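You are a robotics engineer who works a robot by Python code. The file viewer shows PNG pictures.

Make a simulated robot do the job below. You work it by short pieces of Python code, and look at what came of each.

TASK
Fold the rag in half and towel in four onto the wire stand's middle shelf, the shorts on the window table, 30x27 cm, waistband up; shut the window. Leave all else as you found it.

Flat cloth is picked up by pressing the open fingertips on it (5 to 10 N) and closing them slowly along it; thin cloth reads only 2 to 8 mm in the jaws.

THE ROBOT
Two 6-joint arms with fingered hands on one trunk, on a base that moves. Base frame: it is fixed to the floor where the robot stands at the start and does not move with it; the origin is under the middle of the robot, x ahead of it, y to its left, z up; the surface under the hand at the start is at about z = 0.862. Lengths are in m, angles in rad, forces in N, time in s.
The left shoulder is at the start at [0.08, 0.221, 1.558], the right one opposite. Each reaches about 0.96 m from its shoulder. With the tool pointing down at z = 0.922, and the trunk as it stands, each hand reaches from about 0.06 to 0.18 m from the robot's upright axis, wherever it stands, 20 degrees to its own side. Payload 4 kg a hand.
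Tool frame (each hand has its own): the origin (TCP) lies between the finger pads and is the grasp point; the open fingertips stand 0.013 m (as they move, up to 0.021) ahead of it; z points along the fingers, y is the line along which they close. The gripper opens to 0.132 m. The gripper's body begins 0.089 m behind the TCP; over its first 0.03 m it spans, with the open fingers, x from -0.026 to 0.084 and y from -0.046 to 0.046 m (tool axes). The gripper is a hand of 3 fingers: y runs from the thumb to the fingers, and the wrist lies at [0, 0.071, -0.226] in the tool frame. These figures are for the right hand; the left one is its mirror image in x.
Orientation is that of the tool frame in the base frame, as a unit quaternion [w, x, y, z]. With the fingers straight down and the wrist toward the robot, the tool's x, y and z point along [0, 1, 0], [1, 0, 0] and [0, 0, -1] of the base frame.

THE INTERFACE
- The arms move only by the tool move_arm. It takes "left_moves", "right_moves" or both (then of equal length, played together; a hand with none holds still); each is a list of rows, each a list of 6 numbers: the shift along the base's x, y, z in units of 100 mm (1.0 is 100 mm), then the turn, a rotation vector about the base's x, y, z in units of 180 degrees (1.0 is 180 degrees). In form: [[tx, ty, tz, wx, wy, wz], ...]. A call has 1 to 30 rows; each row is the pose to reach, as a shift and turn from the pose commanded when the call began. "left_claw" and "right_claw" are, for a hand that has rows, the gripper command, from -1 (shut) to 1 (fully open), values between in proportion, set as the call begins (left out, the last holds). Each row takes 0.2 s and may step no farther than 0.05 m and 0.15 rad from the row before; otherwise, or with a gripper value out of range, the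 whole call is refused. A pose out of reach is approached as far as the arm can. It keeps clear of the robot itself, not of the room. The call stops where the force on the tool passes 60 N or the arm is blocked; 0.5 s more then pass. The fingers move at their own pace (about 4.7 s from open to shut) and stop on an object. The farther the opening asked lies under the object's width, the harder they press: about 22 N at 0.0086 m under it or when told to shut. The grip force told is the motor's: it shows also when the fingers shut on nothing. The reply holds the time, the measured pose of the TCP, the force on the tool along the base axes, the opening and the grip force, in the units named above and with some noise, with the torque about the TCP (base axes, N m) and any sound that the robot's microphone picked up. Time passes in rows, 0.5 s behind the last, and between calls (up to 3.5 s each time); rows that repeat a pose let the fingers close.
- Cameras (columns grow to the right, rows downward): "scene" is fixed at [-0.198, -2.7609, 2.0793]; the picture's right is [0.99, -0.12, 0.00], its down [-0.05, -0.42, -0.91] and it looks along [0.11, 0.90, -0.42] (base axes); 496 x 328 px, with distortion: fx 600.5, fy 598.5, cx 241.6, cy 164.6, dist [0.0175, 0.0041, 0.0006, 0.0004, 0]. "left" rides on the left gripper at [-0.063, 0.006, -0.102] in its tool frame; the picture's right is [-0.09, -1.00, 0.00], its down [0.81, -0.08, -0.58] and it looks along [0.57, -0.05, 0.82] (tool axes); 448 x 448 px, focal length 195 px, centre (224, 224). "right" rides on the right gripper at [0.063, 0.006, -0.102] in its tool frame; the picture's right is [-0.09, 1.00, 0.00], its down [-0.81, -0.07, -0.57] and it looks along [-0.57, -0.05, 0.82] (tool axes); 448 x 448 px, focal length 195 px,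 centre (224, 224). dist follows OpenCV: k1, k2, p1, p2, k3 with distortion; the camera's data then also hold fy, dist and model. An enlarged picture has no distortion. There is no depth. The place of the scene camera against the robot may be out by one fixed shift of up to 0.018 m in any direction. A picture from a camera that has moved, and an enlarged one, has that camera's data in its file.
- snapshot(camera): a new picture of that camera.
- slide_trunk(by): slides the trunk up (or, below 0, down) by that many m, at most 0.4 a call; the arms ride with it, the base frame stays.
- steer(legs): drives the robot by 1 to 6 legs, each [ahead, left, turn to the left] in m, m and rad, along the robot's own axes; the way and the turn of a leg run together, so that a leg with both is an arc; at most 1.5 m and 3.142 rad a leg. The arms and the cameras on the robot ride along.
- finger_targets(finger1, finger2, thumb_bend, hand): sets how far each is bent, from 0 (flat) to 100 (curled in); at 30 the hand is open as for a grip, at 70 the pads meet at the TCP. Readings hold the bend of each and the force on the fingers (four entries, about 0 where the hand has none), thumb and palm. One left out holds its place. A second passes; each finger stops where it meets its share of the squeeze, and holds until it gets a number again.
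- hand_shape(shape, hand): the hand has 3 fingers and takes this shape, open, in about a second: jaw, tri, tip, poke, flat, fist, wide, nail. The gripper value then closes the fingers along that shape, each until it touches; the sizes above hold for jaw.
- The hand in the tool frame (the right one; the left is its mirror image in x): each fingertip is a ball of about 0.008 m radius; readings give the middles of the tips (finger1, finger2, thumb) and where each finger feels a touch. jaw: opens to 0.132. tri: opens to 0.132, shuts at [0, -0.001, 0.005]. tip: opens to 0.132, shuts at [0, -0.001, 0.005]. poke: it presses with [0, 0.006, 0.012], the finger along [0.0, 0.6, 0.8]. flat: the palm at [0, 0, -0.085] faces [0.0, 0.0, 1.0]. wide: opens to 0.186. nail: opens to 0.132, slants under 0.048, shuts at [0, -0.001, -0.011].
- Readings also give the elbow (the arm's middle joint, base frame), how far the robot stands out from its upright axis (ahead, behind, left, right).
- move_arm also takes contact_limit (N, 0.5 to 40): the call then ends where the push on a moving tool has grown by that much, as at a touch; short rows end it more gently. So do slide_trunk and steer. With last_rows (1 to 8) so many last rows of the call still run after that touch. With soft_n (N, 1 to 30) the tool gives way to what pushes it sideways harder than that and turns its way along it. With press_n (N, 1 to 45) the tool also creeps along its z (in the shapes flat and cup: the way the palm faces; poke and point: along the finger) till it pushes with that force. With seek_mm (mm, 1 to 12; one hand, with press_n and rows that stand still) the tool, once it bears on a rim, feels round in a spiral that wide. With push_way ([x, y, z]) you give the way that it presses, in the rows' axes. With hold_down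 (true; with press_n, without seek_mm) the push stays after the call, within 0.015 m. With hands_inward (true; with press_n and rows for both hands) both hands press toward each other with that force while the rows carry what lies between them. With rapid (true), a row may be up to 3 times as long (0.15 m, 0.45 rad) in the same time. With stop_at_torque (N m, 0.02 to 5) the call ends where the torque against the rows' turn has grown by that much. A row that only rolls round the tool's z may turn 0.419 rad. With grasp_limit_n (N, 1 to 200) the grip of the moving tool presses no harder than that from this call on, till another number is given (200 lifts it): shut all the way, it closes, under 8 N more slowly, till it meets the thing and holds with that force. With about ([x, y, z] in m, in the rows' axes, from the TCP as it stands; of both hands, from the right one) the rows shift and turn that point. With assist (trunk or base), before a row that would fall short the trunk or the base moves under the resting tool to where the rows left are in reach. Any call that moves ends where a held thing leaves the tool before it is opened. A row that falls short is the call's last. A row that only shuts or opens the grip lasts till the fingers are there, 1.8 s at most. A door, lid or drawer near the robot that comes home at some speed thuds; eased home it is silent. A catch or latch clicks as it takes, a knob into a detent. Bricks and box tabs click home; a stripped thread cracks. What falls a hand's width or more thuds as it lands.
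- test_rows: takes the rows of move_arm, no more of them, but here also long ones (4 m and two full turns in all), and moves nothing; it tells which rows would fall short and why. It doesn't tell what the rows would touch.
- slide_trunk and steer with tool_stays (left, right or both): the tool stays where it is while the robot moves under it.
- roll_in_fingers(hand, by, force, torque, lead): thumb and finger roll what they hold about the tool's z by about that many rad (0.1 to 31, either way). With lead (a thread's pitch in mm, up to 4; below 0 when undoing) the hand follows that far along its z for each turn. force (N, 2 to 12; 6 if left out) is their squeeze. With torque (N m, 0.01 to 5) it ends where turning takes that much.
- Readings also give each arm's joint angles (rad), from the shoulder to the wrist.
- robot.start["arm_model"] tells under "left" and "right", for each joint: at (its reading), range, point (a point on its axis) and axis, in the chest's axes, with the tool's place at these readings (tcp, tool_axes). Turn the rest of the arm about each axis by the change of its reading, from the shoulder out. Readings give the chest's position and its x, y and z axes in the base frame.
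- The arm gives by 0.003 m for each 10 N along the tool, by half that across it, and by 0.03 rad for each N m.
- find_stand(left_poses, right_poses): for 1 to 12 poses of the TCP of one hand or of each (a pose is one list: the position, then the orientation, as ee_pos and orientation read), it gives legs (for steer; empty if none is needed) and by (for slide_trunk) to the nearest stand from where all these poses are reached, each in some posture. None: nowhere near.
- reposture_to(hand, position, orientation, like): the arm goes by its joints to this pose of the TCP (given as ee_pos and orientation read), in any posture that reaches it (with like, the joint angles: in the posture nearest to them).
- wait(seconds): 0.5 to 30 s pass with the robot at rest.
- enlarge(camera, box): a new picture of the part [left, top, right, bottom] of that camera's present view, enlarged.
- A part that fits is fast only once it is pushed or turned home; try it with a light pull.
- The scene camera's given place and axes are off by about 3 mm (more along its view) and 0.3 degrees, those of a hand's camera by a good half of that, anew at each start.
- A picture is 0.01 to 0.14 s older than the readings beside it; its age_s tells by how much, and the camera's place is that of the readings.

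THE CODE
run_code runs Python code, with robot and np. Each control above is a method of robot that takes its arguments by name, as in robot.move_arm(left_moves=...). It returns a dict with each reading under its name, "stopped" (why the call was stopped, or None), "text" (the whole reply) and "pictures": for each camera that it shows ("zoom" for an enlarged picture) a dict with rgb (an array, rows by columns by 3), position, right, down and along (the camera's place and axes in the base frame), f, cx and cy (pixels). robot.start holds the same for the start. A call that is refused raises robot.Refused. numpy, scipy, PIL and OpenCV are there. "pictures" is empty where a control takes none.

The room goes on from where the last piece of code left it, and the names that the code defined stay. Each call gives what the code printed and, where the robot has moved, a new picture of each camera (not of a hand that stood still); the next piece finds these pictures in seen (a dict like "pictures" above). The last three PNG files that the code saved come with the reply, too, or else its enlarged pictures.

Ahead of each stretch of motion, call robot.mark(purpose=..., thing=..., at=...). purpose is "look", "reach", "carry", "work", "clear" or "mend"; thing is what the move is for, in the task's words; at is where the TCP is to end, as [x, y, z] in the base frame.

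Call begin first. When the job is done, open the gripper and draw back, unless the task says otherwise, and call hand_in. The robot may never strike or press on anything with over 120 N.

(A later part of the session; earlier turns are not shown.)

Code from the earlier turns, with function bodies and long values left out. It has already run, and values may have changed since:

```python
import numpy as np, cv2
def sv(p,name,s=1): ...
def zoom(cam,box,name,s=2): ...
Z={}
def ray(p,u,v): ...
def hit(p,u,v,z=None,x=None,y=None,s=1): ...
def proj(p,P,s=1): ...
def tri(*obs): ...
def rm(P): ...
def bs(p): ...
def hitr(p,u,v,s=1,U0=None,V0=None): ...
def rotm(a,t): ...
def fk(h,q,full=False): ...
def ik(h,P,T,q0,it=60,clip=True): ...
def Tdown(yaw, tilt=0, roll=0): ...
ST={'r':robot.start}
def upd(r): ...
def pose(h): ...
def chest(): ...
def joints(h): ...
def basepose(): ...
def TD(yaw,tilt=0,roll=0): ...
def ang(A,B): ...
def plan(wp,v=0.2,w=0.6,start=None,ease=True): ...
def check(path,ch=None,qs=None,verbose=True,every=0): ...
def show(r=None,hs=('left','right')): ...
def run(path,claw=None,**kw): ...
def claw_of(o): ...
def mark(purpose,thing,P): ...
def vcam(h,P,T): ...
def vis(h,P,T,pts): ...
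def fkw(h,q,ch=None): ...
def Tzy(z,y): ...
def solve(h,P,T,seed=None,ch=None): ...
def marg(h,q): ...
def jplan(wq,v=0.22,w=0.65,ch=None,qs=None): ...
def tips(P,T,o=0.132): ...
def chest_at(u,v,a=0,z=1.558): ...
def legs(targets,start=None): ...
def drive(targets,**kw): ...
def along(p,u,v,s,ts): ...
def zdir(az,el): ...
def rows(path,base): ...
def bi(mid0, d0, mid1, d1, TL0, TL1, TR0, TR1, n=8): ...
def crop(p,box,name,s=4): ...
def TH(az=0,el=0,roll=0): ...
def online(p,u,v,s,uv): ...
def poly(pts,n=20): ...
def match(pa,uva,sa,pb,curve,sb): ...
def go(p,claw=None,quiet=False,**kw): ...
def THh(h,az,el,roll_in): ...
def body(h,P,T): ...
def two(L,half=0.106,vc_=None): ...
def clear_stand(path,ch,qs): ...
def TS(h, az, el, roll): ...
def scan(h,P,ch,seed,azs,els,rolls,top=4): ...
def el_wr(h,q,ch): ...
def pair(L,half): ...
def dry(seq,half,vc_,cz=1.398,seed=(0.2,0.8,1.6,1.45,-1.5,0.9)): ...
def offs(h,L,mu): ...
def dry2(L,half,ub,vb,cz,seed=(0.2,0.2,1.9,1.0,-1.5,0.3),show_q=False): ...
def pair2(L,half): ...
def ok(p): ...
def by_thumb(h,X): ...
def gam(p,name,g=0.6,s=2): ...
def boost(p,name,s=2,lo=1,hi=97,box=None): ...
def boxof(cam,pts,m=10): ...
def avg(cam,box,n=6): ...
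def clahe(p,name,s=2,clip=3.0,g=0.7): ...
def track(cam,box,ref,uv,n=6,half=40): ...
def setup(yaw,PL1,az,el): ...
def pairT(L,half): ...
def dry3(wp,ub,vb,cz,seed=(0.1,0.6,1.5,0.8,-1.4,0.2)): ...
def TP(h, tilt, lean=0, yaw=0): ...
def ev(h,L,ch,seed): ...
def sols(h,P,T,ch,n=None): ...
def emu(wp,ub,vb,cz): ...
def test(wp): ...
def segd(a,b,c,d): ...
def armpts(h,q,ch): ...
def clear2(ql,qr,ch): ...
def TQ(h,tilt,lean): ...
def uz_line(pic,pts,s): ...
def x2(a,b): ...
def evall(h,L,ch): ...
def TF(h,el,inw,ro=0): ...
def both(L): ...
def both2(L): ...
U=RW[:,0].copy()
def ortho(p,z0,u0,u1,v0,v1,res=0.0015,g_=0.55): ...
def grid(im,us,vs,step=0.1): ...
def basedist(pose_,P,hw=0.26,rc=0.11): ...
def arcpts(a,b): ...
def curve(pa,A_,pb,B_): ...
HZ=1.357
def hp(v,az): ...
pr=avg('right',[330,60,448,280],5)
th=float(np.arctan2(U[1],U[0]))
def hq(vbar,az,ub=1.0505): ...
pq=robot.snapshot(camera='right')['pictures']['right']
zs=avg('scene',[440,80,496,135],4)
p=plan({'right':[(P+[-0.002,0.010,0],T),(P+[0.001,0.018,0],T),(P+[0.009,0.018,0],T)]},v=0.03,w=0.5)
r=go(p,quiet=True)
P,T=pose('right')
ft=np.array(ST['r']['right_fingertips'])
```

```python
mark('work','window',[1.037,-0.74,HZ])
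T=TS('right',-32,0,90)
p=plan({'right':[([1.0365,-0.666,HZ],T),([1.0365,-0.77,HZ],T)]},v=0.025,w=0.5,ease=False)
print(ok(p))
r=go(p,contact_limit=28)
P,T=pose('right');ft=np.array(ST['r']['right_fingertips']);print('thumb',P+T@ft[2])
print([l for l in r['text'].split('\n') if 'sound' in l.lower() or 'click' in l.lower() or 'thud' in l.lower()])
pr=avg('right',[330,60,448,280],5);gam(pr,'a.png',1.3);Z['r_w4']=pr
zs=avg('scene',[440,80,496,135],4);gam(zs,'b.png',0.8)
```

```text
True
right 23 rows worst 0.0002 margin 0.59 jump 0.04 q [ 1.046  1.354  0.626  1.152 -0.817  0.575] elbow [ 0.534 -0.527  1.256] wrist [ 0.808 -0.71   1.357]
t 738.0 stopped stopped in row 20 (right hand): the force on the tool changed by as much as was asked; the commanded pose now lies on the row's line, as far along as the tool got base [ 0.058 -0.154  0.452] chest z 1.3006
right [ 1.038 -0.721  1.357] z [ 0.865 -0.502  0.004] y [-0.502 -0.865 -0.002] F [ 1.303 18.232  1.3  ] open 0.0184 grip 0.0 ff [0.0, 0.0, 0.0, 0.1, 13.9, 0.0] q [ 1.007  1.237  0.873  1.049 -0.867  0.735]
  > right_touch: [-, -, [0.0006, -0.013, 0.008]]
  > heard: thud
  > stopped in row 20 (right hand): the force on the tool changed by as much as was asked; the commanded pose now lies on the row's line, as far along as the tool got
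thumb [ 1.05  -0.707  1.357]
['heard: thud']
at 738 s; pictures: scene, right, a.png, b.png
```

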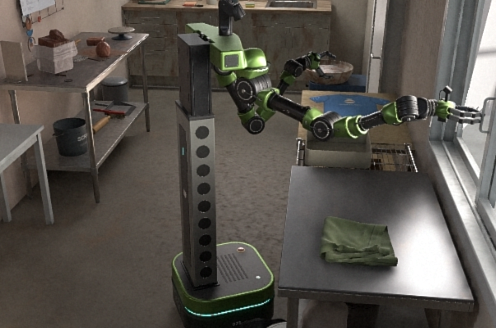

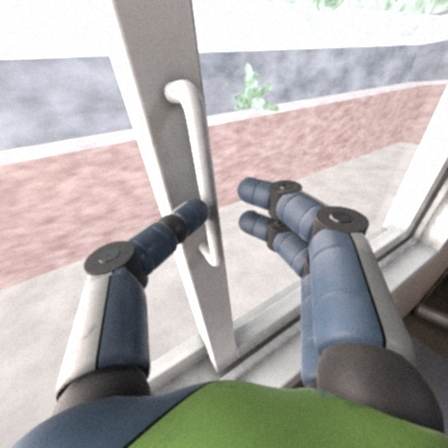

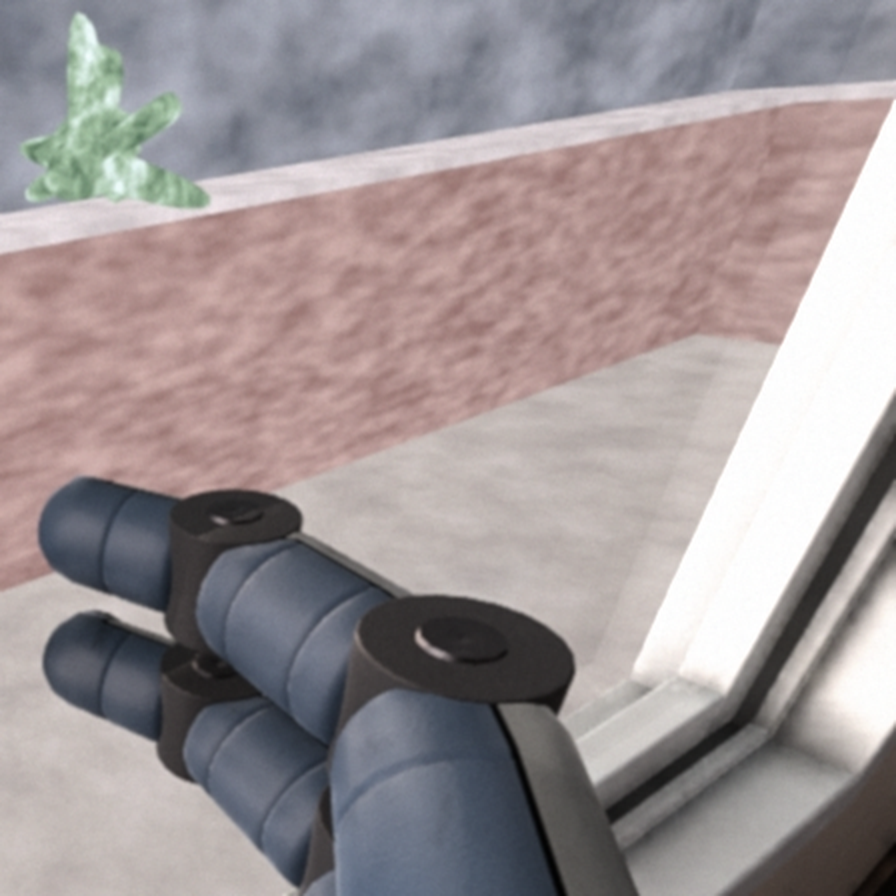

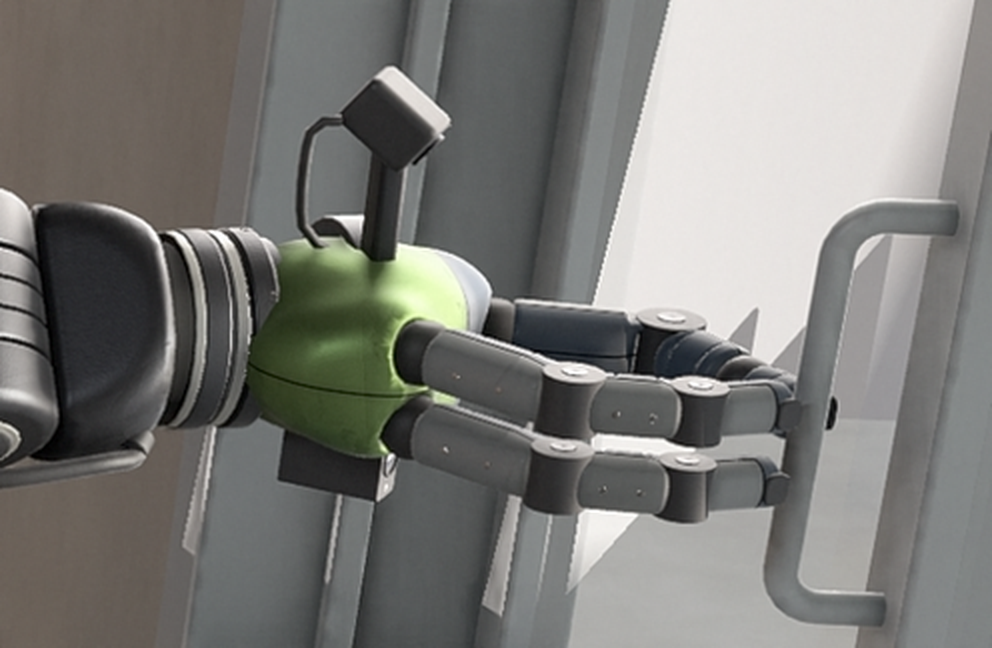

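```python
P,T=pose('right')
mark('clear','window',[0.76,-0.55,1.34])
pp=plan({'right':[(P-0.05*T[:,2]+[0,0.006,0],T),([0.88,-0.62,1.35],TS('right',-26,0,90)),([0.76,-0.55,1.34],TS('right',-20,2,90))]},v=0.15,w=0.5)
pp['right']=[(P+[0,0.004,0],T)]*4+pp['right']
PL,TL=pose('left');pp['left']=[(PL,TL)]*len(pp['right'])
print(ok(pp))
r=go(pp,claw={'right':1.0,'left':1.0})
pr=robot.snapshot(camera='right')['pictures']['right'];Z['r_w5']=pr;gam(pr,'a.png',1.0)
```

```text
True
right 16 rows worst 0.0002 margin 0.31 jump 0.18 q [ 1.095  0.604  2.259  1.012 -1.393  1.313] elbow [ 0.419 -0.462  1.014] wrist [ 0.524 -0.539  1.332]
left 16 rows worst 0.0000 margin 0.37 jump 0.02 q [ 0.001  0.36   2.199 -0.396 -0.749 -2.549] elbow [0.179 0.154 0.963] wrist [0.376 0.252 1.228]
t 741.8 stopped None base [ 0.058 -0.153  0.454] chest z 1.3005
right [ 0.759 -0.557  1.34 ] z [ 0.928 -0.37   0.03 ] y [-0.37  -0.929 -0.005] F [2.035 4.307 1.3  ] open 0.132 grip 0.0 ff [0.0, 0.1, 0.0, 0.0, 0.0, 0.1] q [ 1.103  0.606  2.272  0.986 -1.395  1.335]
left [0.57  0.382 1.205] z [ 0.822  0.431 -0.373] y [-0.131 -0.493 -0.86 ] F [-0.216  0.462 -1.4  ] open 0.1305 grip 0.1 ff [0.0, 0.0, 0.1, 0.1, 0.0, 0.0] q [ 0.002  0.356  2.213 -0.393 -0.754 -2.552]
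at 742 s; pictures: scene, right, left, a.png
```

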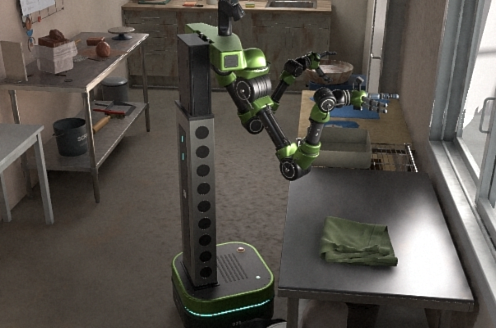

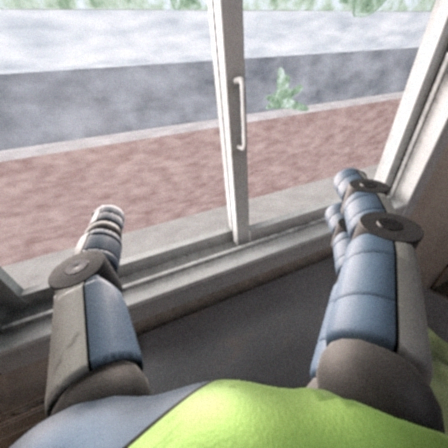

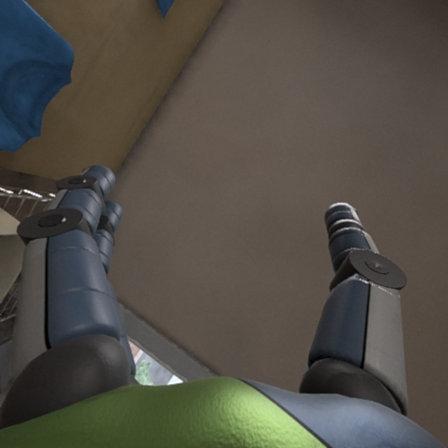

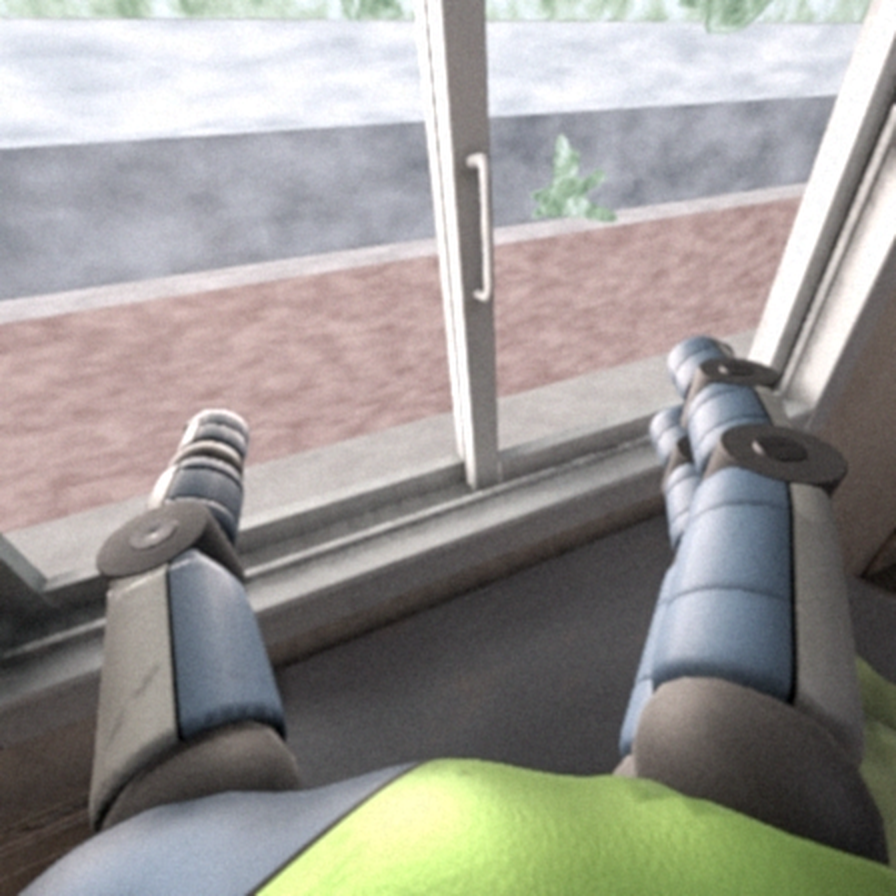

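```python
pr=Z['r_w5'];print('bar',hitr(pr,487,230,2,U0=1.050))
rz=avg('right',[360,20,448,230],5);gam(rz,'a.png',1.3)
z1=avg('scene',[315,205,400,275],5); gam(z1,'b.png',0.6)
d=np.abs(z1['rgb']-Z['s_q4']['rgb']).mean(-1);print('shorts change',np.percentile(d,[50,95,99]))
z2=avg('scene',[270,85,450,200],4); gam(z2,'c.png',0.6)
```

```text
bar [ 1.05  -0.717  1.364]
shorts change [ 3.933 19.667 23.467]
at 742 s; pictures: a.png, b.png, c.png
```

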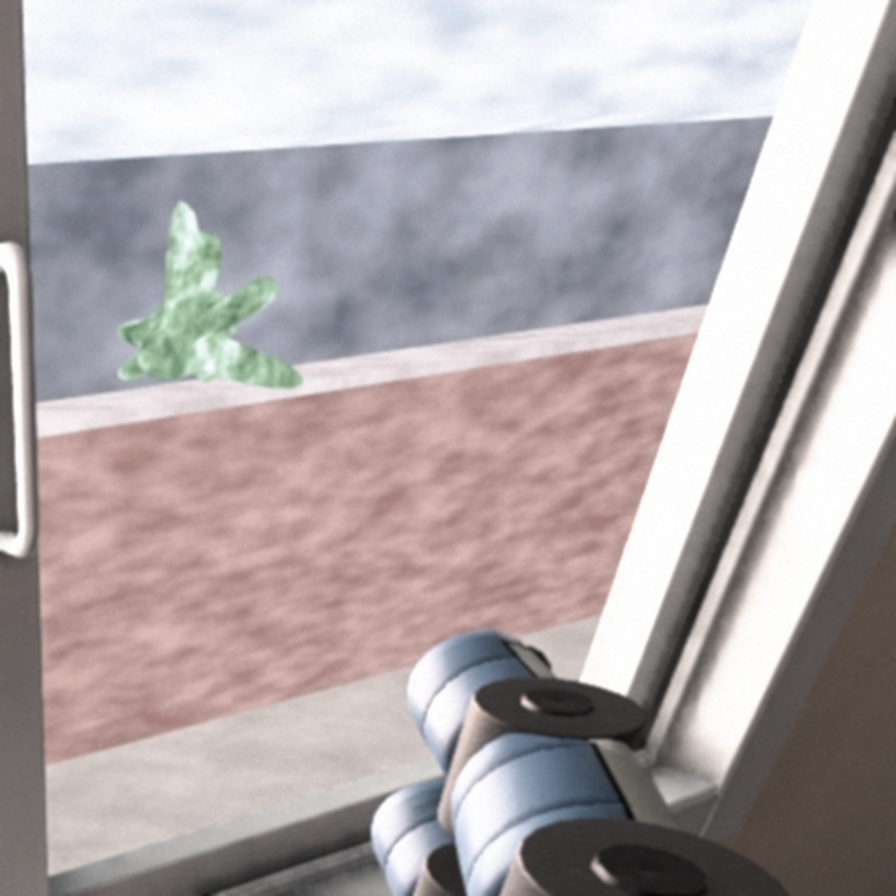

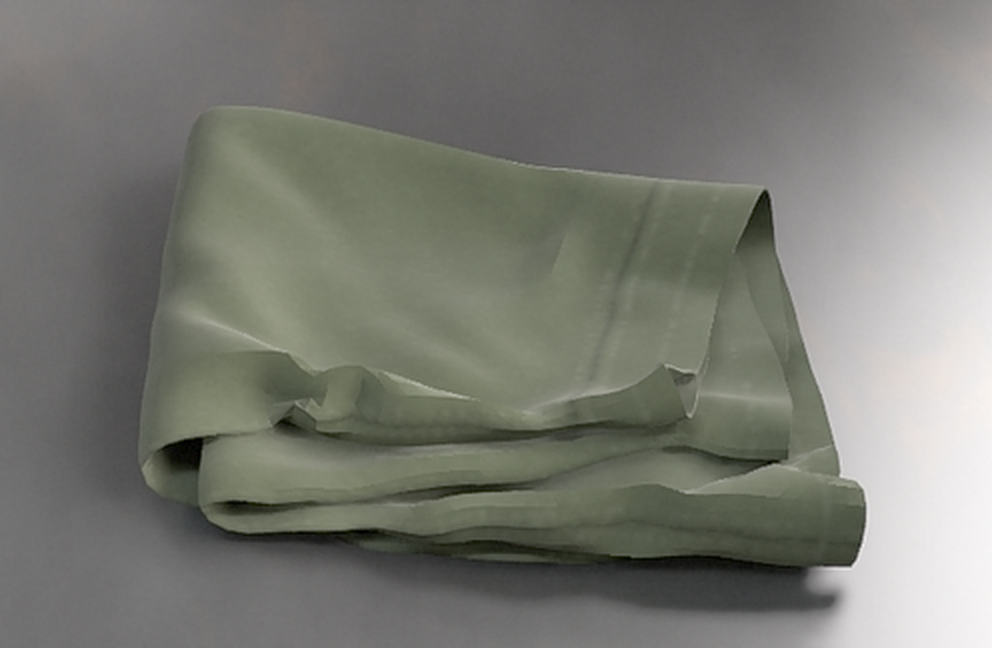

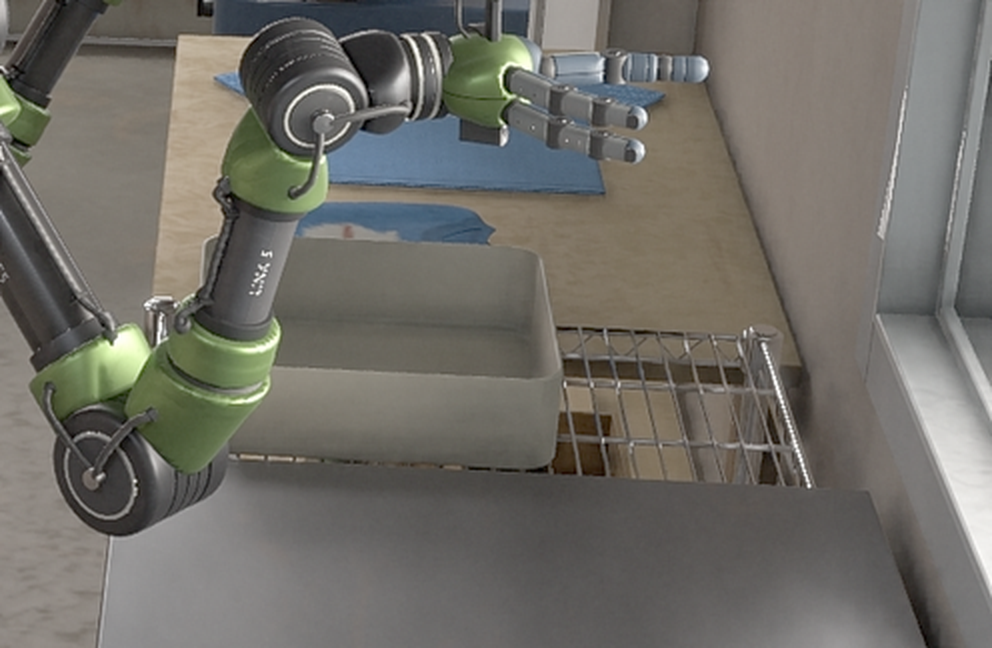

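Request:
hand_in()

```text
Handed in.
```

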